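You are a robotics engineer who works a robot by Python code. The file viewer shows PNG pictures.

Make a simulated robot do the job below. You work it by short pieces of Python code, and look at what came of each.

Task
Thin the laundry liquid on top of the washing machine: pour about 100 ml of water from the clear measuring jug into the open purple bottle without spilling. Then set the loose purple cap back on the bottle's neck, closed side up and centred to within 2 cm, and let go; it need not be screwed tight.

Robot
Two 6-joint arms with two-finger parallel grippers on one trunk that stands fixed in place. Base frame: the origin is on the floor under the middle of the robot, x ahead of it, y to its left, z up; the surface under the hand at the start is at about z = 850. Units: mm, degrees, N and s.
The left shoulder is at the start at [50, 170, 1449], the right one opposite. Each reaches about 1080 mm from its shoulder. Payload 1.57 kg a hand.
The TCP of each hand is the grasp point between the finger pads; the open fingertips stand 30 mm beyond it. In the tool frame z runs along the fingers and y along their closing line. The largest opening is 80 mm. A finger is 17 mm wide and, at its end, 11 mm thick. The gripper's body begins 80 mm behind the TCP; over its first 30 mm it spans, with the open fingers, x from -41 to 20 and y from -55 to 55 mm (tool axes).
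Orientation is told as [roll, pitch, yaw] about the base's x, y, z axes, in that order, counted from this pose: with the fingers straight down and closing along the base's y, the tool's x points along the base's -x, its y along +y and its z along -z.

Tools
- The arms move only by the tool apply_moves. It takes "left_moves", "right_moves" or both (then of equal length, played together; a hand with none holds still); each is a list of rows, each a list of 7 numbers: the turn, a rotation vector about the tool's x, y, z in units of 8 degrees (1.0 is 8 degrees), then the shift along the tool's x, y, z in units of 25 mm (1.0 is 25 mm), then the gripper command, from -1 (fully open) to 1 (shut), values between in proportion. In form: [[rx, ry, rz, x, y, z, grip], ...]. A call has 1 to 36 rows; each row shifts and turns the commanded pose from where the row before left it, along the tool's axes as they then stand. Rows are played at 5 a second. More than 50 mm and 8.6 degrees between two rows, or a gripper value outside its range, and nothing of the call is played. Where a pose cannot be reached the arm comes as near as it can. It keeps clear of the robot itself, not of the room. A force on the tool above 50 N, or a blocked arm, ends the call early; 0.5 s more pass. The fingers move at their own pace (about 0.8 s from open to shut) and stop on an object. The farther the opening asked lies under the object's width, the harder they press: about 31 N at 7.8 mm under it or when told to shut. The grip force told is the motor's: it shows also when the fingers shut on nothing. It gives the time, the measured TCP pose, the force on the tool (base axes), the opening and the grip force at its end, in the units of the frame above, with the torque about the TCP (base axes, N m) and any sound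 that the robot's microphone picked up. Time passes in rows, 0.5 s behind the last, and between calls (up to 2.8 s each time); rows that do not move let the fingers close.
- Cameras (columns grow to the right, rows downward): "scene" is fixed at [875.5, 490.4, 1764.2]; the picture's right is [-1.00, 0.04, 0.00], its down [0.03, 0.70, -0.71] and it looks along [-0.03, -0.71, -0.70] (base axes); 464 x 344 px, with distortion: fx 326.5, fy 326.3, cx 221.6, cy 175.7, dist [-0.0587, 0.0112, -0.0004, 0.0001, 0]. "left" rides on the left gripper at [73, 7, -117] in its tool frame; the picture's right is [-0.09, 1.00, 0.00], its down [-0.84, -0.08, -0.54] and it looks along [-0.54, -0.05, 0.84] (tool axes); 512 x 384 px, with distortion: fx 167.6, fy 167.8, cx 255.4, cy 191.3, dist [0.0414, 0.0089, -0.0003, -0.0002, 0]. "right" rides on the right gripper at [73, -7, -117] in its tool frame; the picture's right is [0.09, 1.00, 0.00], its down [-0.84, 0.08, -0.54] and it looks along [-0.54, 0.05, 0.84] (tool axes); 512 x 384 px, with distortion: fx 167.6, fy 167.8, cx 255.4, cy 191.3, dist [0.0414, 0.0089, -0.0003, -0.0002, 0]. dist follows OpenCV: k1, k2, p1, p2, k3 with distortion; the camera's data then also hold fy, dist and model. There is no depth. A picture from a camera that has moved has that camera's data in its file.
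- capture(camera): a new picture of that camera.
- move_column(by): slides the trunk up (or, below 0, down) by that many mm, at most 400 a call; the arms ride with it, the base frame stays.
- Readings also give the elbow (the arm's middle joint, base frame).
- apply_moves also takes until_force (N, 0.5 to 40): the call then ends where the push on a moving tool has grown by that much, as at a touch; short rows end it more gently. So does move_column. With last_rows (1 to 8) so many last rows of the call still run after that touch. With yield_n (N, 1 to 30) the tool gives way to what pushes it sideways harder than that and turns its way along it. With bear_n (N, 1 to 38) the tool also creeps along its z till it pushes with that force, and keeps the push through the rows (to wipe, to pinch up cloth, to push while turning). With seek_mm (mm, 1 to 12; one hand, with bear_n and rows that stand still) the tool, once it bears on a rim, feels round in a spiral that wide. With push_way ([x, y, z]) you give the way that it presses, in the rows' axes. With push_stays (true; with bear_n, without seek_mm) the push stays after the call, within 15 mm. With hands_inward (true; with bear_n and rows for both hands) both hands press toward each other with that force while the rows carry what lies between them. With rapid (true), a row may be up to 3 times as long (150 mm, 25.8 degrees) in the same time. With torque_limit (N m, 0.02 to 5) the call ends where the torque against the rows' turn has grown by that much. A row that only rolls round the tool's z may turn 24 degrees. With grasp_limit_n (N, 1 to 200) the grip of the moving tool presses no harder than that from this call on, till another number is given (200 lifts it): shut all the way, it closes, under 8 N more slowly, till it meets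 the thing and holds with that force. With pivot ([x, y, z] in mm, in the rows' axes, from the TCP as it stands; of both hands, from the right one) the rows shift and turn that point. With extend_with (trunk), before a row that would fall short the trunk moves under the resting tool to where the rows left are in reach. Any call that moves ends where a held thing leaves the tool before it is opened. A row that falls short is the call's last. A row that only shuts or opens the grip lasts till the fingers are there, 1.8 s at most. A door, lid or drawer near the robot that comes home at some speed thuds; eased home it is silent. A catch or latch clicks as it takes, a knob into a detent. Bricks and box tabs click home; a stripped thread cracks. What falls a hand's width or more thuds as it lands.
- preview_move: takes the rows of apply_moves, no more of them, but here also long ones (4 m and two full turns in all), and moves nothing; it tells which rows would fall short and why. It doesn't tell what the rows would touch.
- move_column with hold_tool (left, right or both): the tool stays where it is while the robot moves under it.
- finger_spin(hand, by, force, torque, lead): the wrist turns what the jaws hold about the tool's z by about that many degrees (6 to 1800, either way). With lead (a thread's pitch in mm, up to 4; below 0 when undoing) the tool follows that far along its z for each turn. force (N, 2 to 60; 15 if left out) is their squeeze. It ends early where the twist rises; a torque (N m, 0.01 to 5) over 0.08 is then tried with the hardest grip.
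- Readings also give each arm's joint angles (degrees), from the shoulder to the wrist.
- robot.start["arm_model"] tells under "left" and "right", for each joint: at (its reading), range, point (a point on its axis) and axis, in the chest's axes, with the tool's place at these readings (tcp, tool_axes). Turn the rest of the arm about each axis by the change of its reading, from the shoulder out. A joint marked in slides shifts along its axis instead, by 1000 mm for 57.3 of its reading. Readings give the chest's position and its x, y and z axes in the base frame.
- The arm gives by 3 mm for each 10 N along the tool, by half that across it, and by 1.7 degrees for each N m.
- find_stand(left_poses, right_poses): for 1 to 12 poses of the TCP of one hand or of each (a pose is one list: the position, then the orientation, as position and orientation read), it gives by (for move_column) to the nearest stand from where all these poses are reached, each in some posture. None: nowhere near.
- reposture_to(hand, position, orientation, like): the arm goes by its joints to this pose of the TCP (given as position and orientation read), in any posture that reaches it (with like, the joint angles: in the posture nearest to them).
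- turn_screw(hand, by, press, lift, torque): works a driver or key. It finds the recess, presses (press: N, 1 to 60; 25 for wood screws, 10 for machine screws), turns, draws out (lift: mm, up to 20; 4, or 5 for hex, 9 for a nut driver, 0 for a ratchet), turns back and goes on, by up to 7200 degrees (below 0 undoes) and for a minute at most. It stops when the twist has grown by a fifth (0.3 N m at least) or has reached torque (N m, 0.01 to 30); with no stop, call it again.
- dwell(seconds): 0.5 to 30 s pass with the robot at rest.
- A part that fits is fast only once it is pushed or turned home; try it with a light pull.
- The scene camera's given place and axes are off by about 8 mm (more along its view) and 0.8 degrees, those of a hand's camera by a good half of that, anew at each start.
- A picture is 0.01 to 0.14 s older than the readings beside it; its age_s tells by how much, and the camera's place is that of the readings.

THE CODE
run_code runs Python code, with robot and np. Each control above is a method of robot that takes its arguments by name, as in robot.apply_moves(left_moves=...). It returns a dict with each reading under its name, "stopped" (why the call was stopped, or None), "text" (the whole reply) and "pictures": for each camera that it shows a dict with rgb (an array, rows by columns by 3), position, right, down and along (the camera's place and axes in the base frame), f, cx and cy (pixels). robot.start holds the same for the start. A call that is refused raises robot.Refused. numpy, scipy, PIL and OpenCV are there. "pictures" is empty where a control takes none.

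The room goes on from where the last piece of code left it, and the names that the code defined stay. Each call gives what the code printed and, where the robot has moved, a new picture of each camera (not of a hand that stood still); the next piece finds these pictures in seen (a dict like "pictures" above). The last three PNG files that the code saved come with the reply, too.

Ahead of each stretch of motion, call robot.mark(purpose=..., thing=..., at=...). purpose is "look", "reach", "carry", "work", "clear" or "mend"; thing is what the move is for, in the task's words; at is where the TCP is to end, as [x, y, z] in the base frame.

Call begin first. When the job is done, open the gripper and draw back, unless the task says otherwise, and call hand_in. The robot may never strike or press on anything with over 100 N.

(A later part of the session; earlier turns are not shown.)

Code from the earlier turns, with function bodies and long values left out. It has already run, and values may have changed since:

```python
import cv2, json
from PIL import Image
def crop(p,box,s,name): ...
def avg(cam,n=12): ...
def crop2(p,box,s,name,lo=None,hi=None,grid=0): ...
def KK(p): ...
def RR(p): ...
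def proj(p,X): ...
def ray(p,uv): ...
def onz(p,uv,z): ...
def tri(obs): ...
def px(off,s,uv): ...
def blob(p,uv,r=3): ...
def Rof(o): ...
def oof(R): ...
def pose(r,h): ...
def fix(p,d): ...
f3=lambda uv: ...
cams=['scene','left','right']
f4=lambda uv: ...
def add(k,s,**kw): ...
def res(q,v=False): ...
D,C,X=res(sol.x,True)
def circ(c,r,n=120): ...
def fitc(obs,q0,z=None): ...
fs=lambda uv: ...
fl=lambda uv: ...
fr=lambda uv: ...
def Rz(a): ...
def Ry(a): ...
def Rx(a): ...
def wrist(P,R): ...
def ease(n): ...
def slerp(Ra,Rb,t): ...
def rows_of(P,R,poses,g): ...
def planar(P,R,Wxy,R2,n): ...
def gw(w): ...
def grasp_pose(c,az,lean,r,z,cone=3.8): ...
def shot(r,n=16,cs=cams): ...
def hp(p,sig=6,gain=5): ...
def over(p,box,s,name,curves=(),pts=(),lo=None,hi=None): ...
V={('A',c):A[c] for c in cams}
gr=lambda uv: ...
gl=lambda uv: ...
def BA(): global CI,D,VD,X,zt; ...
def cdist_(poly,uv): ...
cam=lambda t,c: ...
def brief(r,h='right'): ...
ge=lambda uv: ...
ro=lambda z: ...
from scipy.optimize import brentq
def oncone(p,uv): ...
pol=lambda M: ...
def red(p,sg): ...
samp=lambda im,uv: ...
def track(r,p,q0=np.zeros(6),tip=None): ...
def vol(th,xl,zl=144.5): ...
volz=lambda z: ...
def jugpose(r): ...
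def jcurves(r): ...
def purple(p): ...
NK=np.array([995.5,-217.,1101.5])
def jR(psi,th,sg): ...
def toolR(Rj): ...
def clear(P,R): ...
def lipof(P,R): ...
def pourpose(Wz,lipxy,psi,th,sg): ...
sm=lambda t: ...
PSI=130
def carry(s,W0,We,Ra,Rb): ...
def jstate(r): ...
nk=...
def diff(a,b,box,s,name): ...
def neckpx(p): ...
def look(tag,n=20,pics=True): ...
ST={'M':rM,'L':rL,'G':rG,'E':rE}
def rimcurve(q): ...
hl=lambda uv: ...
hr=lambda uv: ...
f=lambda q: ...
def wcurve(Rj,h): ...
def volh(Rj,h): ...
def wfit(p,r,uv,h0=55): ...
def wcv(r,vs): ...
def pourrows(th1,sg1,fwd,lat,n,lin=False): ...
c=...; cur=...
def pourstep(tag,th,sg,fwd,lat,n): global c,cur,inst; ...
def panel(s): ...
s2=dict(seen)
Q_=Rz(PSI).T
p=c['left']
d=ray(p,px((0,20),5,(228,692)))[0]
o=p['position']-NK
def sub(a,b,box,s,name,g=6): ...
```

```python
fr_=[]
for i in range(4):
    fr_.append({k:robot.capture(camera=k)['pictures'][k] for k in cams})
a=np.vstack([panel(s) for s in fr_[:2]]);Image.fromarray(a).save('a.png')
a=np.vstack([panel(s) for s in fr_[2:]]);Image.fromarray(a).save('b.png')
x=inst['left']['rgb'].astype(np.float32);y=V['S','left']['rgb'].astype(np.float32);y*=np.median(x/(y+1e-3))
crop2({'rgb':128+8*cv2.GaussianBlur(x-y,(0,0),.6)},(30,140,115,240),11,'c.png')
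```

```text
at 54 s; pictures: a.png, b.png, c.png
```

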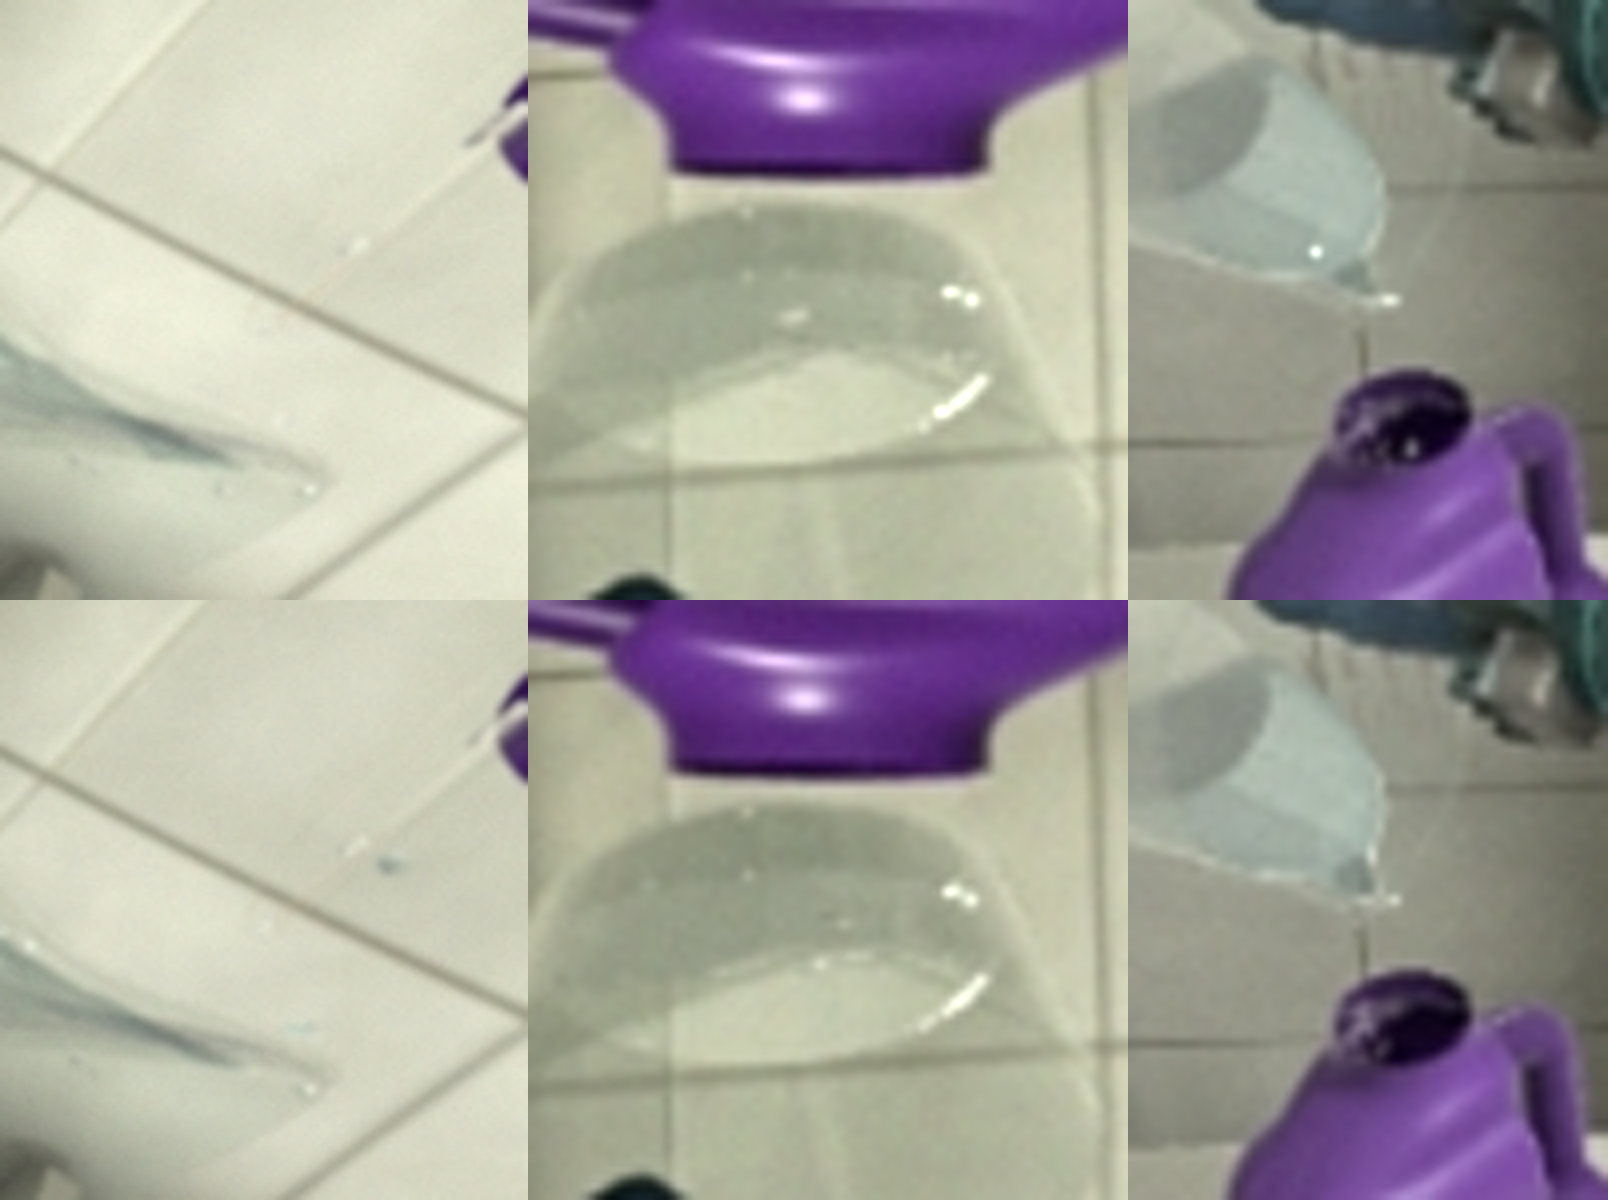

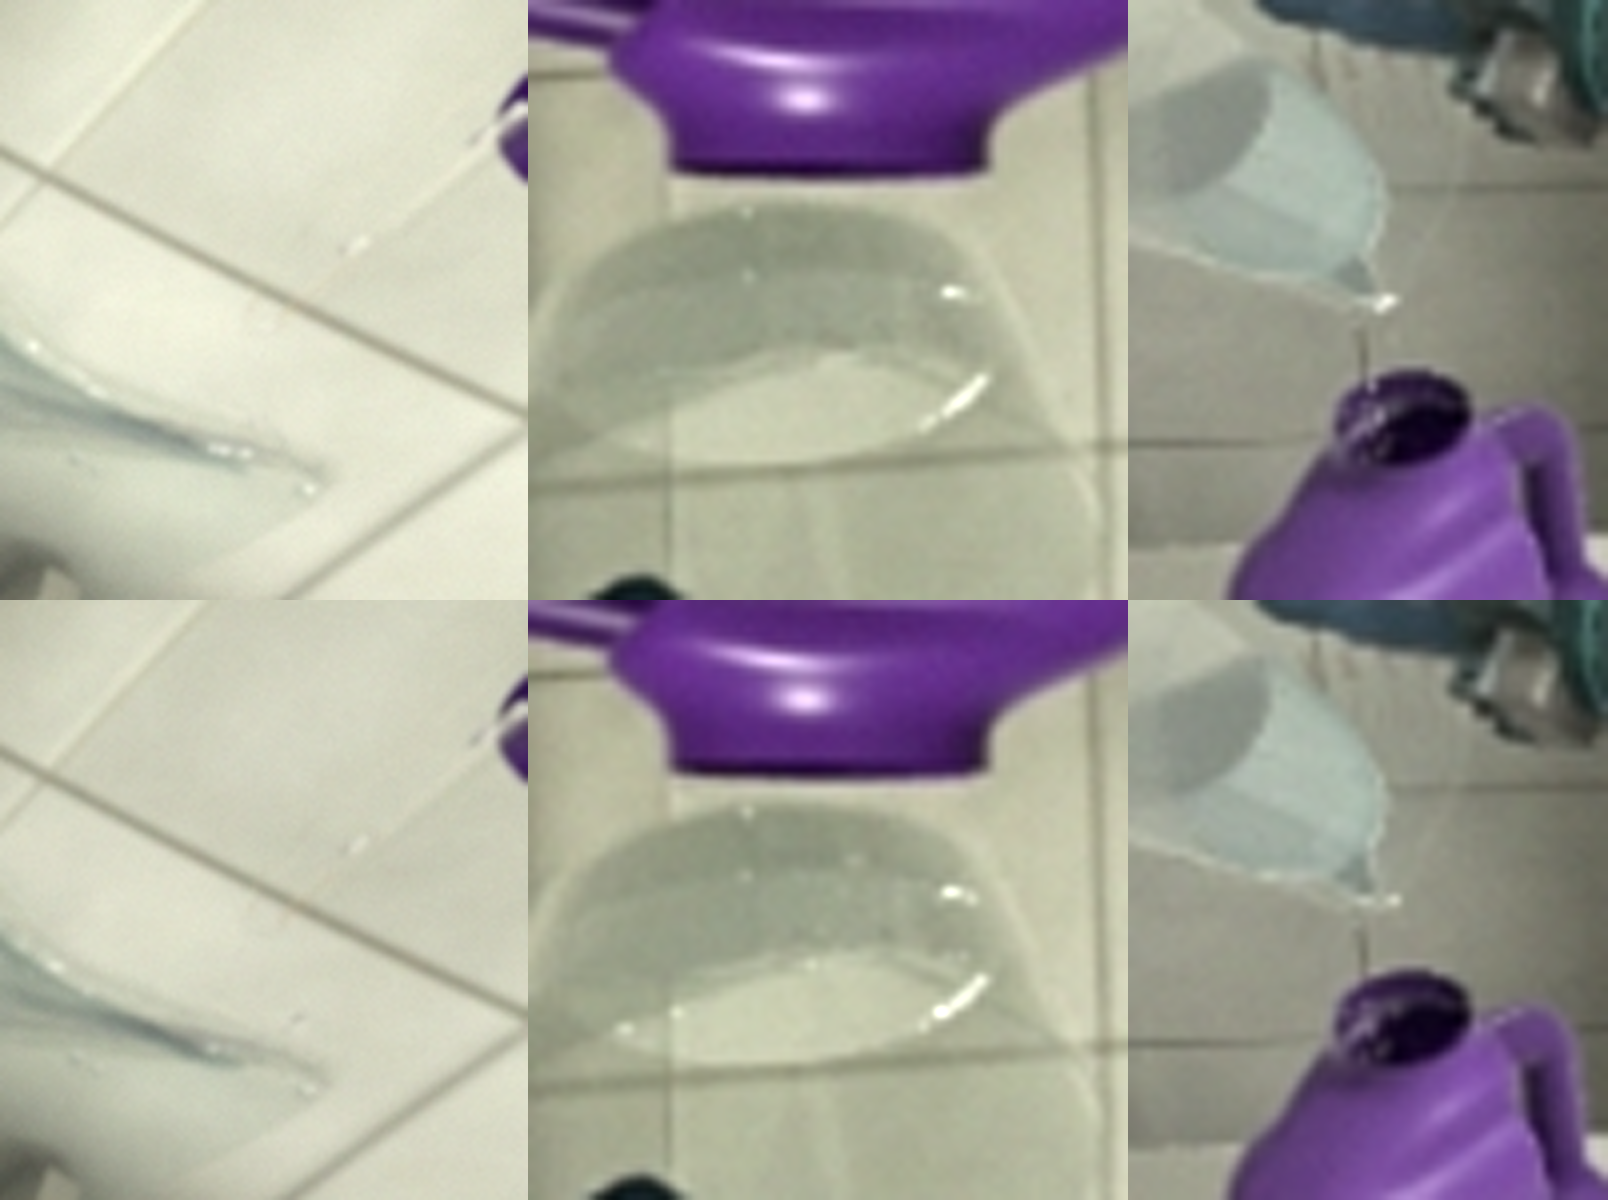

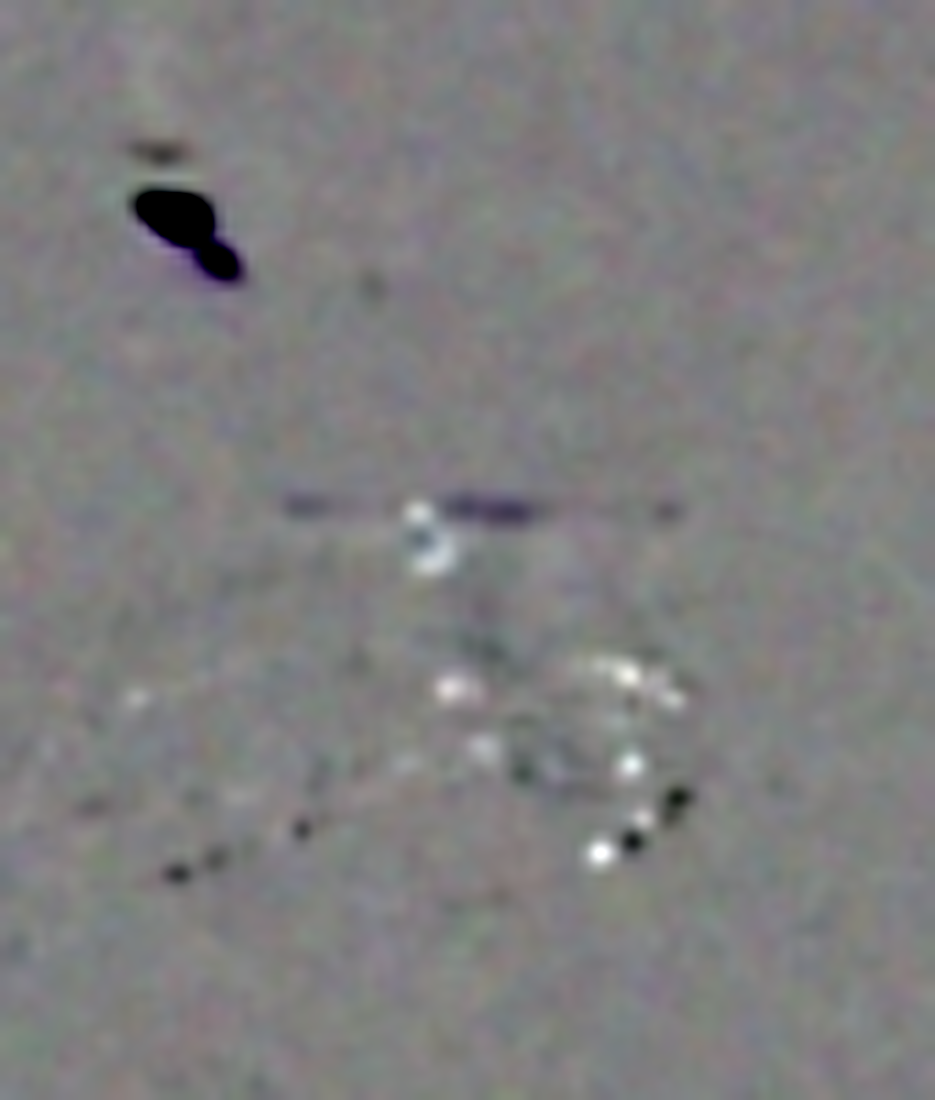

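```python
def mkest(r,p):
    t,Rj=jugpose(r);vs=np.arange(130,340,2.);cu=[]
    for v in vs:
        w=wcurve(Rj,brentq(lambda h:volh(Rj,h)-v,-45,100));w=w[(w[:,1]<0)&(w[:,2]>30)&(w[:,2]<140)];uv=proj(p,t+w@Rj.T);i=np.argsort(uv[:,0]);us=np.arange(300,352,1.)
        cu.append(np.c_[us,np.interp(us,uv[i,0],uv[i,1])])
    cu=np.array(cu)
    def est(p):
        a=np.asarray(p['rgb']).astype(np.float32)[...,0];a=cv2.GaussianBlur(a,(0,0),.8)-cv2.GaussianBlur(a,(0,0),4)
        s=samp(a,cu.reshape(-1,2)).reshape(len(vs),-1).mean(1);return vs[s.argmin()],round(float(s.min()),1)
    return est
ev=lambda tag:mkest(ST[tag],cam(tag,'right'))(V[tag,'right'])
v0,vS=ev('R')[0],ev('S')[0];eS=mkest(ST['S'],cam('S','right'));print(ev('R'),ev('S'),[eS(s['right']) for s in fr_])
if not(272<=v0<=300 and 225<=vS<=268): v0,vS=286,250
th=float(np.clip(60+(vS-(v0-100))/19.5+.4,62.3,64.3));print('tilt',th)
P,R=pose(cur,'right');W=wrist(P,R);a,l=jstate(cur);l1=NK[:2]+Rz(PSI)[:2,:2]@[2,-1]
n=9;o=[pourpose(W[2],l[:2]+(l1-l[:2])*min(1,(i+1)/3),a[0],a[1]+(th-a[1])*(i+1)/n,a[2]+(2-a[2])*(i+1)/n) for i in range(n)]
rr=rows_of(P,R,o,1);print(lipof(*o[-1]),clear(*o[-1]))
robot.mark(purpose='work',thing='pour water from the clear measuring jug into the purple bottle',at=[float(x) for x in o[-1][0]])
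cur=robot.apply_moves(right_moves=rr);rT=cur;brief(cur)
frames=[];est=None;hist=[];side=[]
for i in range(40):
    p=robot.capture(camera='right')['pictures']['right'];frames.append(p)
    if est is None: est=mkest(cur,fix(p,D['right']))
    hist.append(est(p))
    if i in(0,8): side.append({'right':p,**{k:robot.capture(camera=k)['pictures'][k] for k in('left','scene')}})
    if i>=2 and np.median([h[0] for h in hist[-3:]])<=v0-98: break
print(hist)
rr,o=pourrows(52,-16,3,-1,5)
cur=robot.apply_moves(right_moves=rr);brief(cur)
cur=robot.dwell(seconds=2);brief(cur)
c=look('U',pics=False);print(ev('U'))
over(hp(c['right'],gain=4),(230,30,512,260),5,'a.png',wcv(cur,[285,185])+nk)
Image.fromarray(np.vstack([panel(s) for s in side])).save('b.png')
sel=[frames[i] for i in np.linspace(0,len(frames)-1,8).astype(int)]
Image.fromarray(np.vstack([np.hstack([crop2(p,(380,70,512,220),3,None,60,170) for p in sel[k:k+4]]) for k in(0,4)])).save('c.png')
```

```text
(np.float64(336.0), -0.6) (np.float64(272.0), -1.9) [(np.float64(270.0), -2.1), (np.float64(270.0), -1.9), (np.float64(270.0), -2.0), (np.float64(270.0), -2.1)]
tilt 63.68205128205128
psi,tilt,spin [130.03  59.98  -4.14] lip [ 999.76 -220.08 1152.42] rel neck (fwd,lat,up) [-5.1  -1.29 50.92] wrist [ 828.92 -197.86 1272.49]
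[ 994.98 -214.83 1149.89] [ 45.47  30.28 777.53  30.92]
stopped None
clock: 56.3
right_position: [1014.2, -297.7, 1234.4]
right_orientation: [-73.9, -51.6, 46.6]
right_force: [0.0, 0.1, -3.9]
right_torque: [0.0, 0.19, 0.02]
right_width: 6.9
right_finger_force: 30.5
right_joint angles: [1.3, 0.0, 10.7, 10.8, -70.5, -30.8, 35.8]
right joints allow a turn about the tool's z of: [130.0, -200.0]
chest position: [2.6, -1.1, 1273.1]
[(np.float64(218.0), -1.8), (np.float64(208.0), -2.9), (np.float64(192.0), -1.5), (np.float64(208.0), -2.7), (np.float64(192.0), -2.4), (np.float64(192.0), -1.5), (np.float64(192.0), -2.3), (np.float64(202.0), -2.5), (np.float64(176.0), -0.7), (np.float64(190.0), -1.1), (np.float64(200.0), -3.7), (np.float64(220.0), -1.3), (np.float64(182.0), -1.5), (np.float64(234.0), -1.0), (np.float64(220.0), -1.3), (np.float64(218.0), -1.5), (np.float64(152.0), -0.9), (np.float64(220.0), -1.2), (np.float64(208.0), -1.6), (np.float64(220.0), -1.4), (np.float64(220.0), -1.1), (np.float64(208.0), -1.4), (np.float64(208.0), -1.2), (np.float64(220.0), -1.3), (np.float64(174.0), -1.4), (np.float64(220.0), -1.2), (np.float64(176.0), -0.5)]
psi,tilt,spin [130.13  63.68   1.79] lip [ 996.42 -213.94 1150.06] rel neck (fwd,lat,up) [ 1.76 -2.67 48.56] wrist [ 827.77 -187.21 1272.3 ]
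plan lip [ 994.34 -214.06 1155.32] [ 38.79  51.22 771.87  37.42]
stopped None
clock: 62.1
right_position: [990.8, -322.9, 1208.2]
right_orientation: [-48.0, -64.5, 14.9]
right_force: [-0.2, -0.5, -3.9]
right_torque: [-0.02, 0.26, 0.01]
right_width: 6.9
right_finger_force: 30.9
right_joint angles: [2.1, 0.0, 10.5, 10.6, -61.7, -37.2, 47.4]
right joints allow a turn about the tool's z of: [120.0, -220.0]
chest position: [2.5, -1.1, 1273.1]
stopped None
clock: 64.2
right_position: [990.5, -323.0, 1208.0]
right_orientation: [-47.9, -64.5, 14.8]
right_force: [0.9, 0.1, -4.3]
right_mean force: [-0.11, 0.03, -3.86]
right_torque: [-0.02, 0.18, -0.01]
right_width: 6.9
right_finger_force: 30.7
right_joint angles: [2.1, 0.0, 10.5, 10.6, -61.7, -37.2, 47.4]
chest position: [2.5, -1.1, 1273.1]
neck px shift [1.61 0.26]
slip [-0.1  -0.21 -1.31 -1.25 -1.3  -1.81  1.16] cost 161.5
psi,tilt,spin [129.92  52.1  -15.5 ] lip [ 993.28 -215.71 1153.89] rel neck (fwd,lat,up) [ 2.41  0.87 52.39] wrist [ 820.09 -199.19 1271.5 ]
(np.float64(220.0), -3.1)
at 64 s; pictures: scene, right, a.png, b.png, c.png
```

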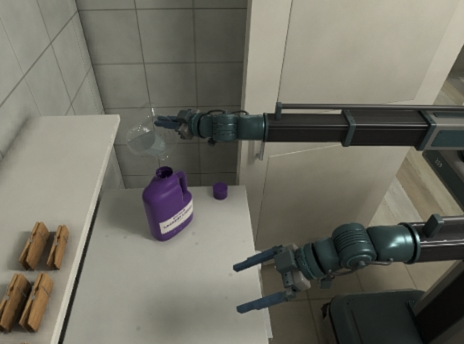

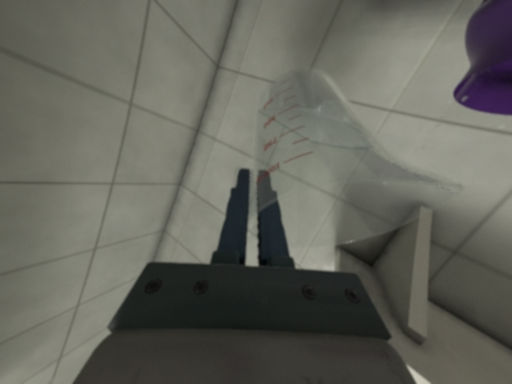

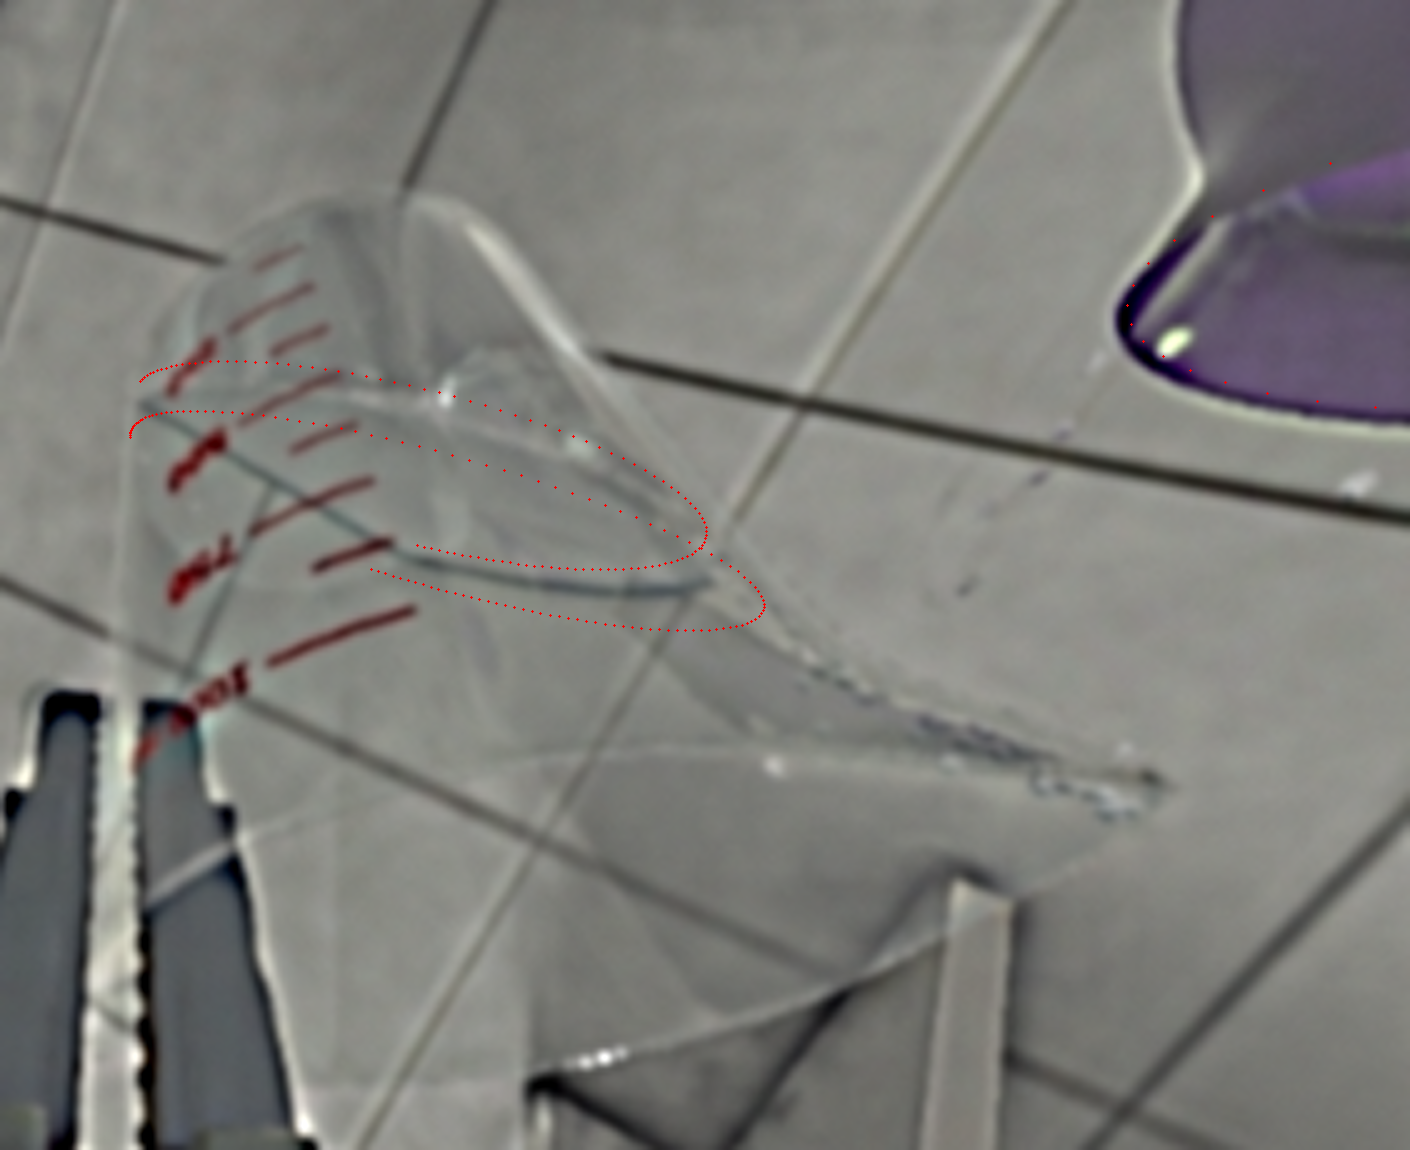

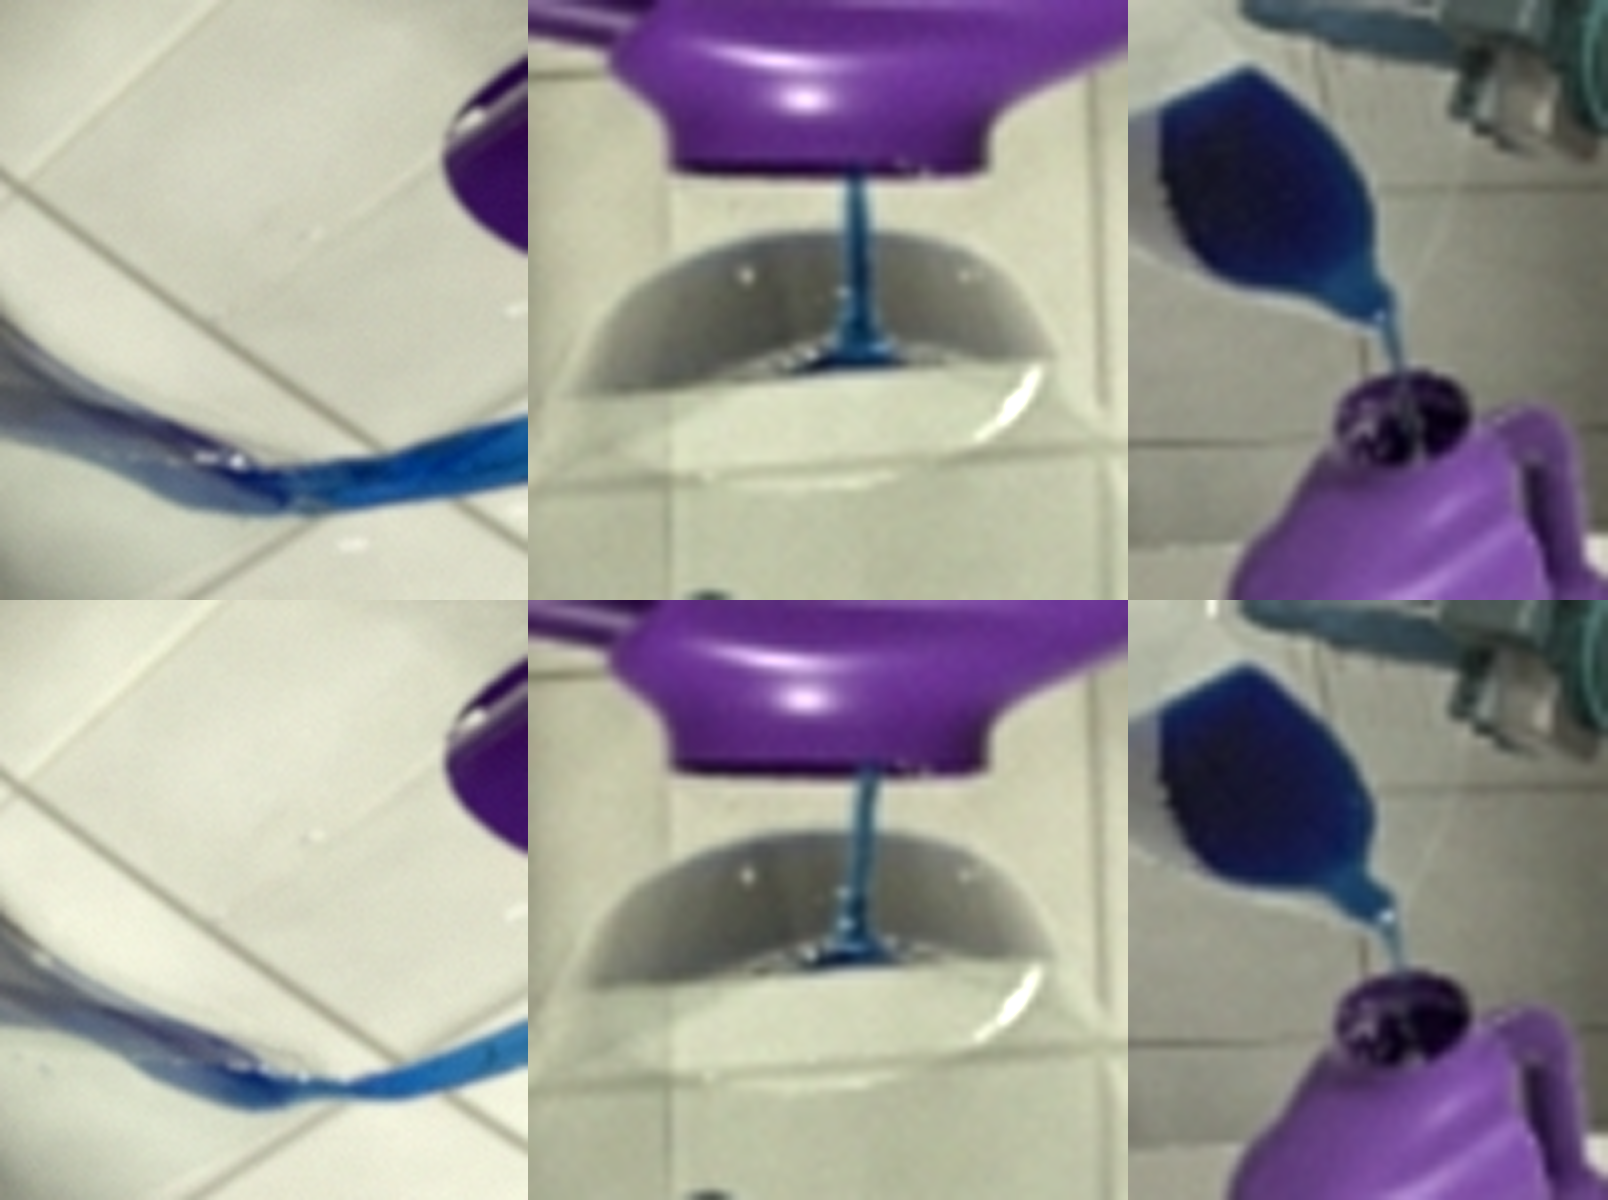

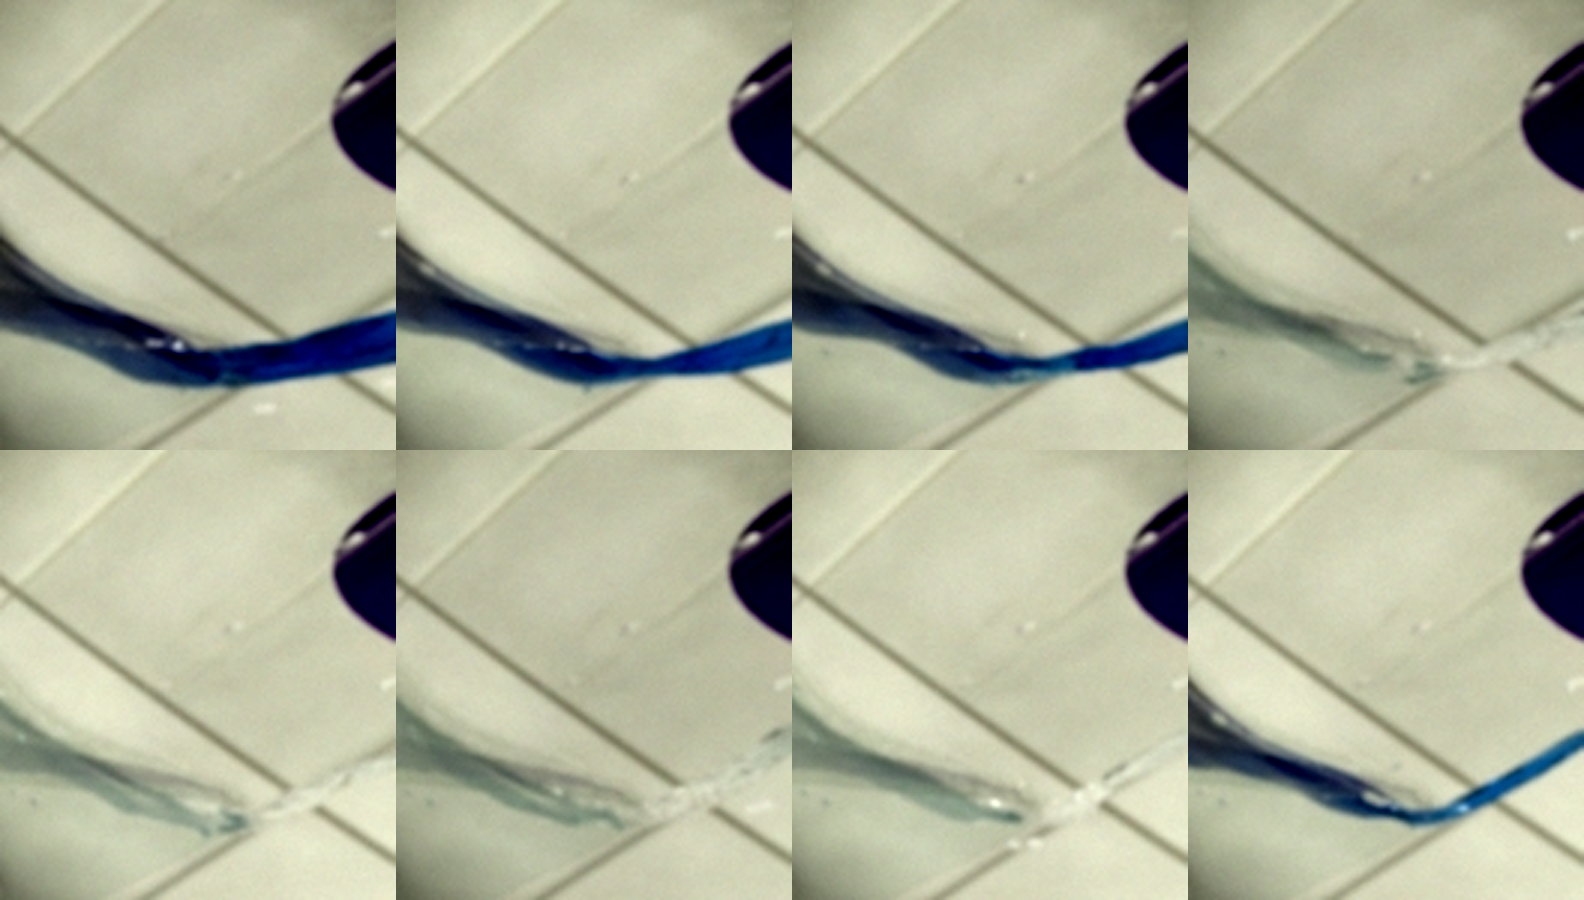

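```python
h=wfit(cam('U','right'),ST['U'],hr([(420,562),(500,579),(560,587),(620,591),(680,589),(712,580)]),12)
p=fix(frames[0],D['right'])
def onlat(p,uv,lat):
    d=Q_@ray(p,uv)[0];o=Q_@(p['position']-NK);return o+d*(lat-o[1])/d[1]
for uv in [(300,510),(400,500),(525,478),(525,415),(400,452)]: print('early',onlat(p,px((380,70),4,uv),-4))
for uv in [(230,368),(300,340),(394,292)]: print('late',onlat(p,px((380,70),3,uv),-4))
# clear frames of the pour, averaged
cf=[f for f in frames if (f['rgb'][165:185,400:430,2].astype(float)-f['rgb'][165:185,400:430,0]).mean()<3];print(len(cf),[i for i,f in enumerate(frames) if any(f is g for g in cf)])
q=dict(p);q['rgb']=np.mean([f['rgb'] for f in cf[-8:]],0)
over(hp(q,gain=4),(230,30,512,260),5,'a.png',wcv(rT,[220,180])+nk)
over(hp(cam('U','scene'),gain=2),(110,105,200,200),10,'b.png',wcv(ST['U'],[218]))
over(hp(cam('Q','scene'),gain=2),(110,105,200,200),10,'c.png',wcv(ST['Q'],[280]))
```

```text
level [15.65] [1133.39] vol 222.21998875925314 [ 0.3  0.1 -0.1 -0.2 -0.  -0. ]
early [-0.21 -4.   47.99]
early [ 4.37 -4.   42.06]
early [ 8.43 -4.   34.81]
early [ 3.49 -4.   28.24]
early [ 0.26 -4.   36.79]
late [-1.56 -4.   45.45]
late [ 0.4  -4.   36.95]
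late [ 1.44 -4.   25.49]
12 [11, 13, 14, 15, 17, 18, 19, 20, 21, 22, 23, 25]
at 64 s; pictures: a.png, b.png, c.png
```

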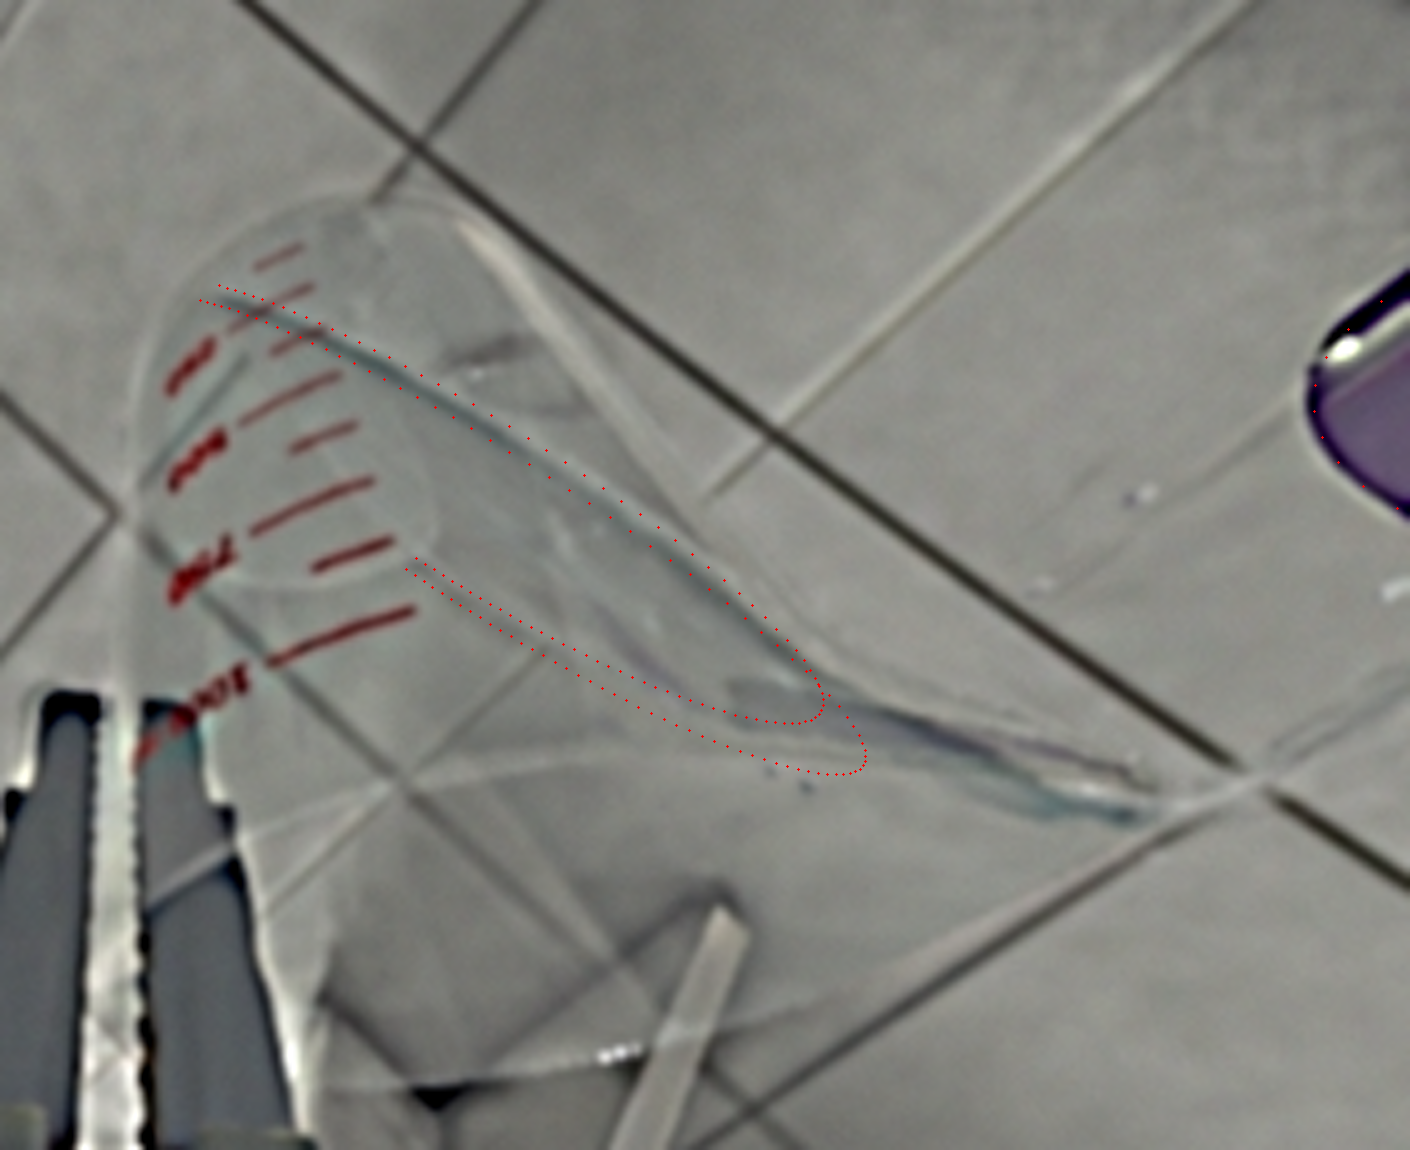

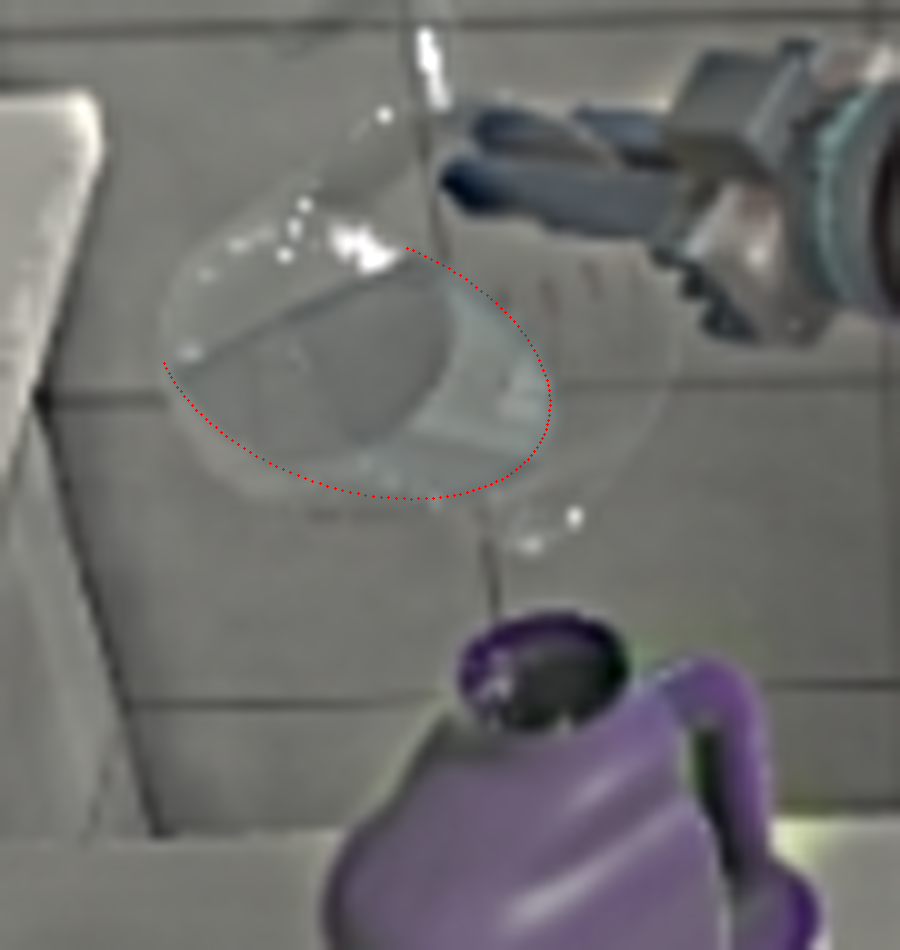

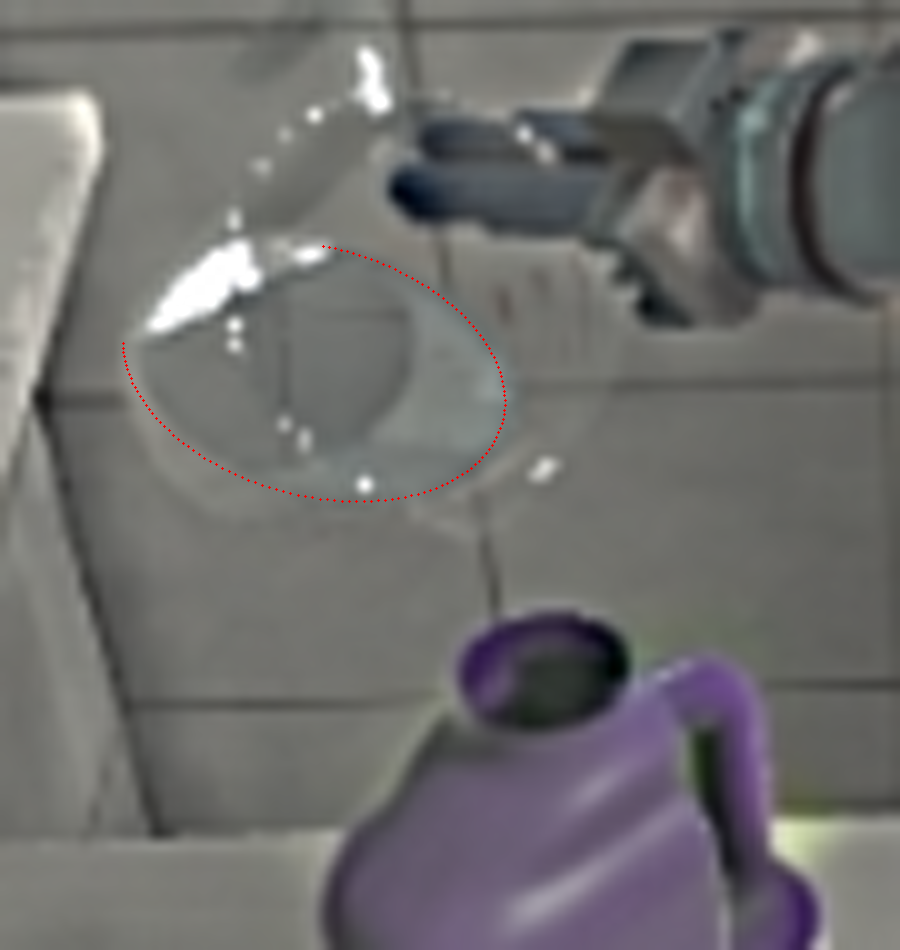

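```python
P,R=pose(cur,'right');W=wrist(P,R);a,l=jstate(cur);l1=NK[:2]+Rz(PSI)[:2,:2]@[3.5,2.5]
ths=[52.8,54.5,56.8,59,60.7,61.8,62.6,63.2,63.8,64.3,64.8,65.3,65.7,66.0]
sgf=lambda t:np.interp(t,[a[1],60,63.7,66],[a[2],-3.5,2,4])
o=[pourpose(W[2],l[:2]+(l1-l[:2])*min(1,(i+1)/4),a[0],t,sgf(t)) for i,t in enumerate(ths)]
rr=rows_of(P,R,o,1);print([round(lipof(*x)[2]) for x in o],clear(*o[-1]));pv=robot.preview_move(right_moves=rr)['text'];assert pv.startswith('every'),pv
robot.mark(purpose='work',thing='pour water from the clear measuring jug into the purple bottle',at=[float(x) for x in o[-1][0]])
cur=robot.apply_moves(right_moves=rr);rT2=cur;brief(cur)
side=[{k:robot.capture(camera=k)['pictures'][k] for k in cams}]
cur=robot.dwell(seconds=3.2);brief(cur)
side.append({k:robot.capture(camera=k)['pictures'][k] for k in cams})
rr,o=pourrows(52,-15.5,3,0,6)
cur=robot.apply_moves(right_moves=rr);brief(cur)
cur=robot.dwell(seconds=3);brief(cur)
c=look('W',pics=False);print(ev('W'))
over(hp(c['right'],gain=4),(230,30,512,260),5,'a.png',wcv(cur,[220,140])+nk)
Image.fromarray(np.vstack([panel(s) for s in side])).save('b.png')
over(hp(c['scene'],gain=2),(110,105,200,200),10,'c.png',wcv(cur,[180]))
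```

```text
psi,tilt,spin [129.92  52.1  -15.5 ] lip [ 993.28 -215.71 1153.89] rel neck (fwd,lat,up) [ 2.41  0.87 52.39] wrist [ 820.09 -199.19 1271.5 ]
[1154, 1153, 1152, 1151, 1150, 1150, 1149, 1149, 1149, 1149, 1150, 1150, 1150, 1151] [ 46.56  30.36 773.23  30.37]
stopped None
clock: 67.3
right_position: [1011.4, -294.0, 1238.5]
right_orientation: [-76.8, -49.4, 49.7]
right_force: [-0.9, 0.3, -4.0]
right_torque: [0.0, 0.19, -0.01]
right_width: 6.9
right_finger_force: 31.2
right_joint angles: [1.1, 0.0, 10.5, 10.7, -73.3, -30.4, 35.8]
right joints allow a turn about the tool's z of: [130.0, -200.0]
chest position: [2.6, -1.1, 1273.1]
stopped None
clock: 70.9
right_position: [1011.3, -294.3, 1238.5]
right_orientation: [-76.8, -49.4, 49.7]
right_force: [-0.7, 0.2, -2.7]
right_mean force: [0.03, 0.07, -3.33]
right_torque: [0.01, 0.18, 0.0]
right_width: 6.9
right_finger_force: 31.0
right_joint angles: [1.1, 0.0, 10.5, 10.7, -73.3, -30.4, 35.8]
chest position: [2.5, -1.1, 1273.1]
psi,tilt,spin [130.08  65.81   3.91] lip [ 992.15 -215.14 1150.11] rel neck (fwd,lat,up) [ 3.58  1.37 48.61] wrist [ 823.28 -184.86 1271.19]
plan lip [ 993.57 -214.7  1153.37] [ 37.42  52.99 771.68  37.27]
stopped None
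clock: 73.1
right_position: [989.9, -322.7, 1208.8]
right_orientation: [-48.2, -64.4, 15.3]
right_force: [0.2, -0.1, -3.4]
right_torque: [0.0, 0.2, 0.0]
right_width: 6.9
right_finger_force: 31.2
right_joint angles: [2.2, 0.0, 10.4, 10.6, -61.6, -37.1, 47.1]
right joints allow a turn about the tool's z of: [120.0, -220.0]
chest position: [2.5, -1.1, 1273.1]
stopped None
clock: 76.1
right_position: [990.0, -322.5, 1208.9]
right_orientation: [-48.4, -64.4, 15.5]
right_force: [-0.1, 0.4, -3.2]
right_mean force: [0.11, 0.09, -3.21]
right_torque: [-0.02, 0.2, 0.03]
right_width: 6.9
right_finger_force: 30.9
right_joint angles: [2.2, 0.0, 10.4, 10.6, -61.7, -37.0, 47.0]
chest position: [2.5, -1.1, 1273.1]
neck px shift [1.17 0.2 ]
slip [ 1.68  0.16  0.31 -1.07 -1.93 -1.72  1.15] cost 167.9
psi,tilt,spin [130.03  52.25 -15.27] lip [ 992.28 -215.42 1154.35] rel neck (fwd,lat,up) [ 3.28  1.46 52.85] wrist [ 819.1  -199.17 1272.01]
(np.float64(160.0), -2.9)
at 76 s; pictures: scene, a.png, b.png, c.png
```

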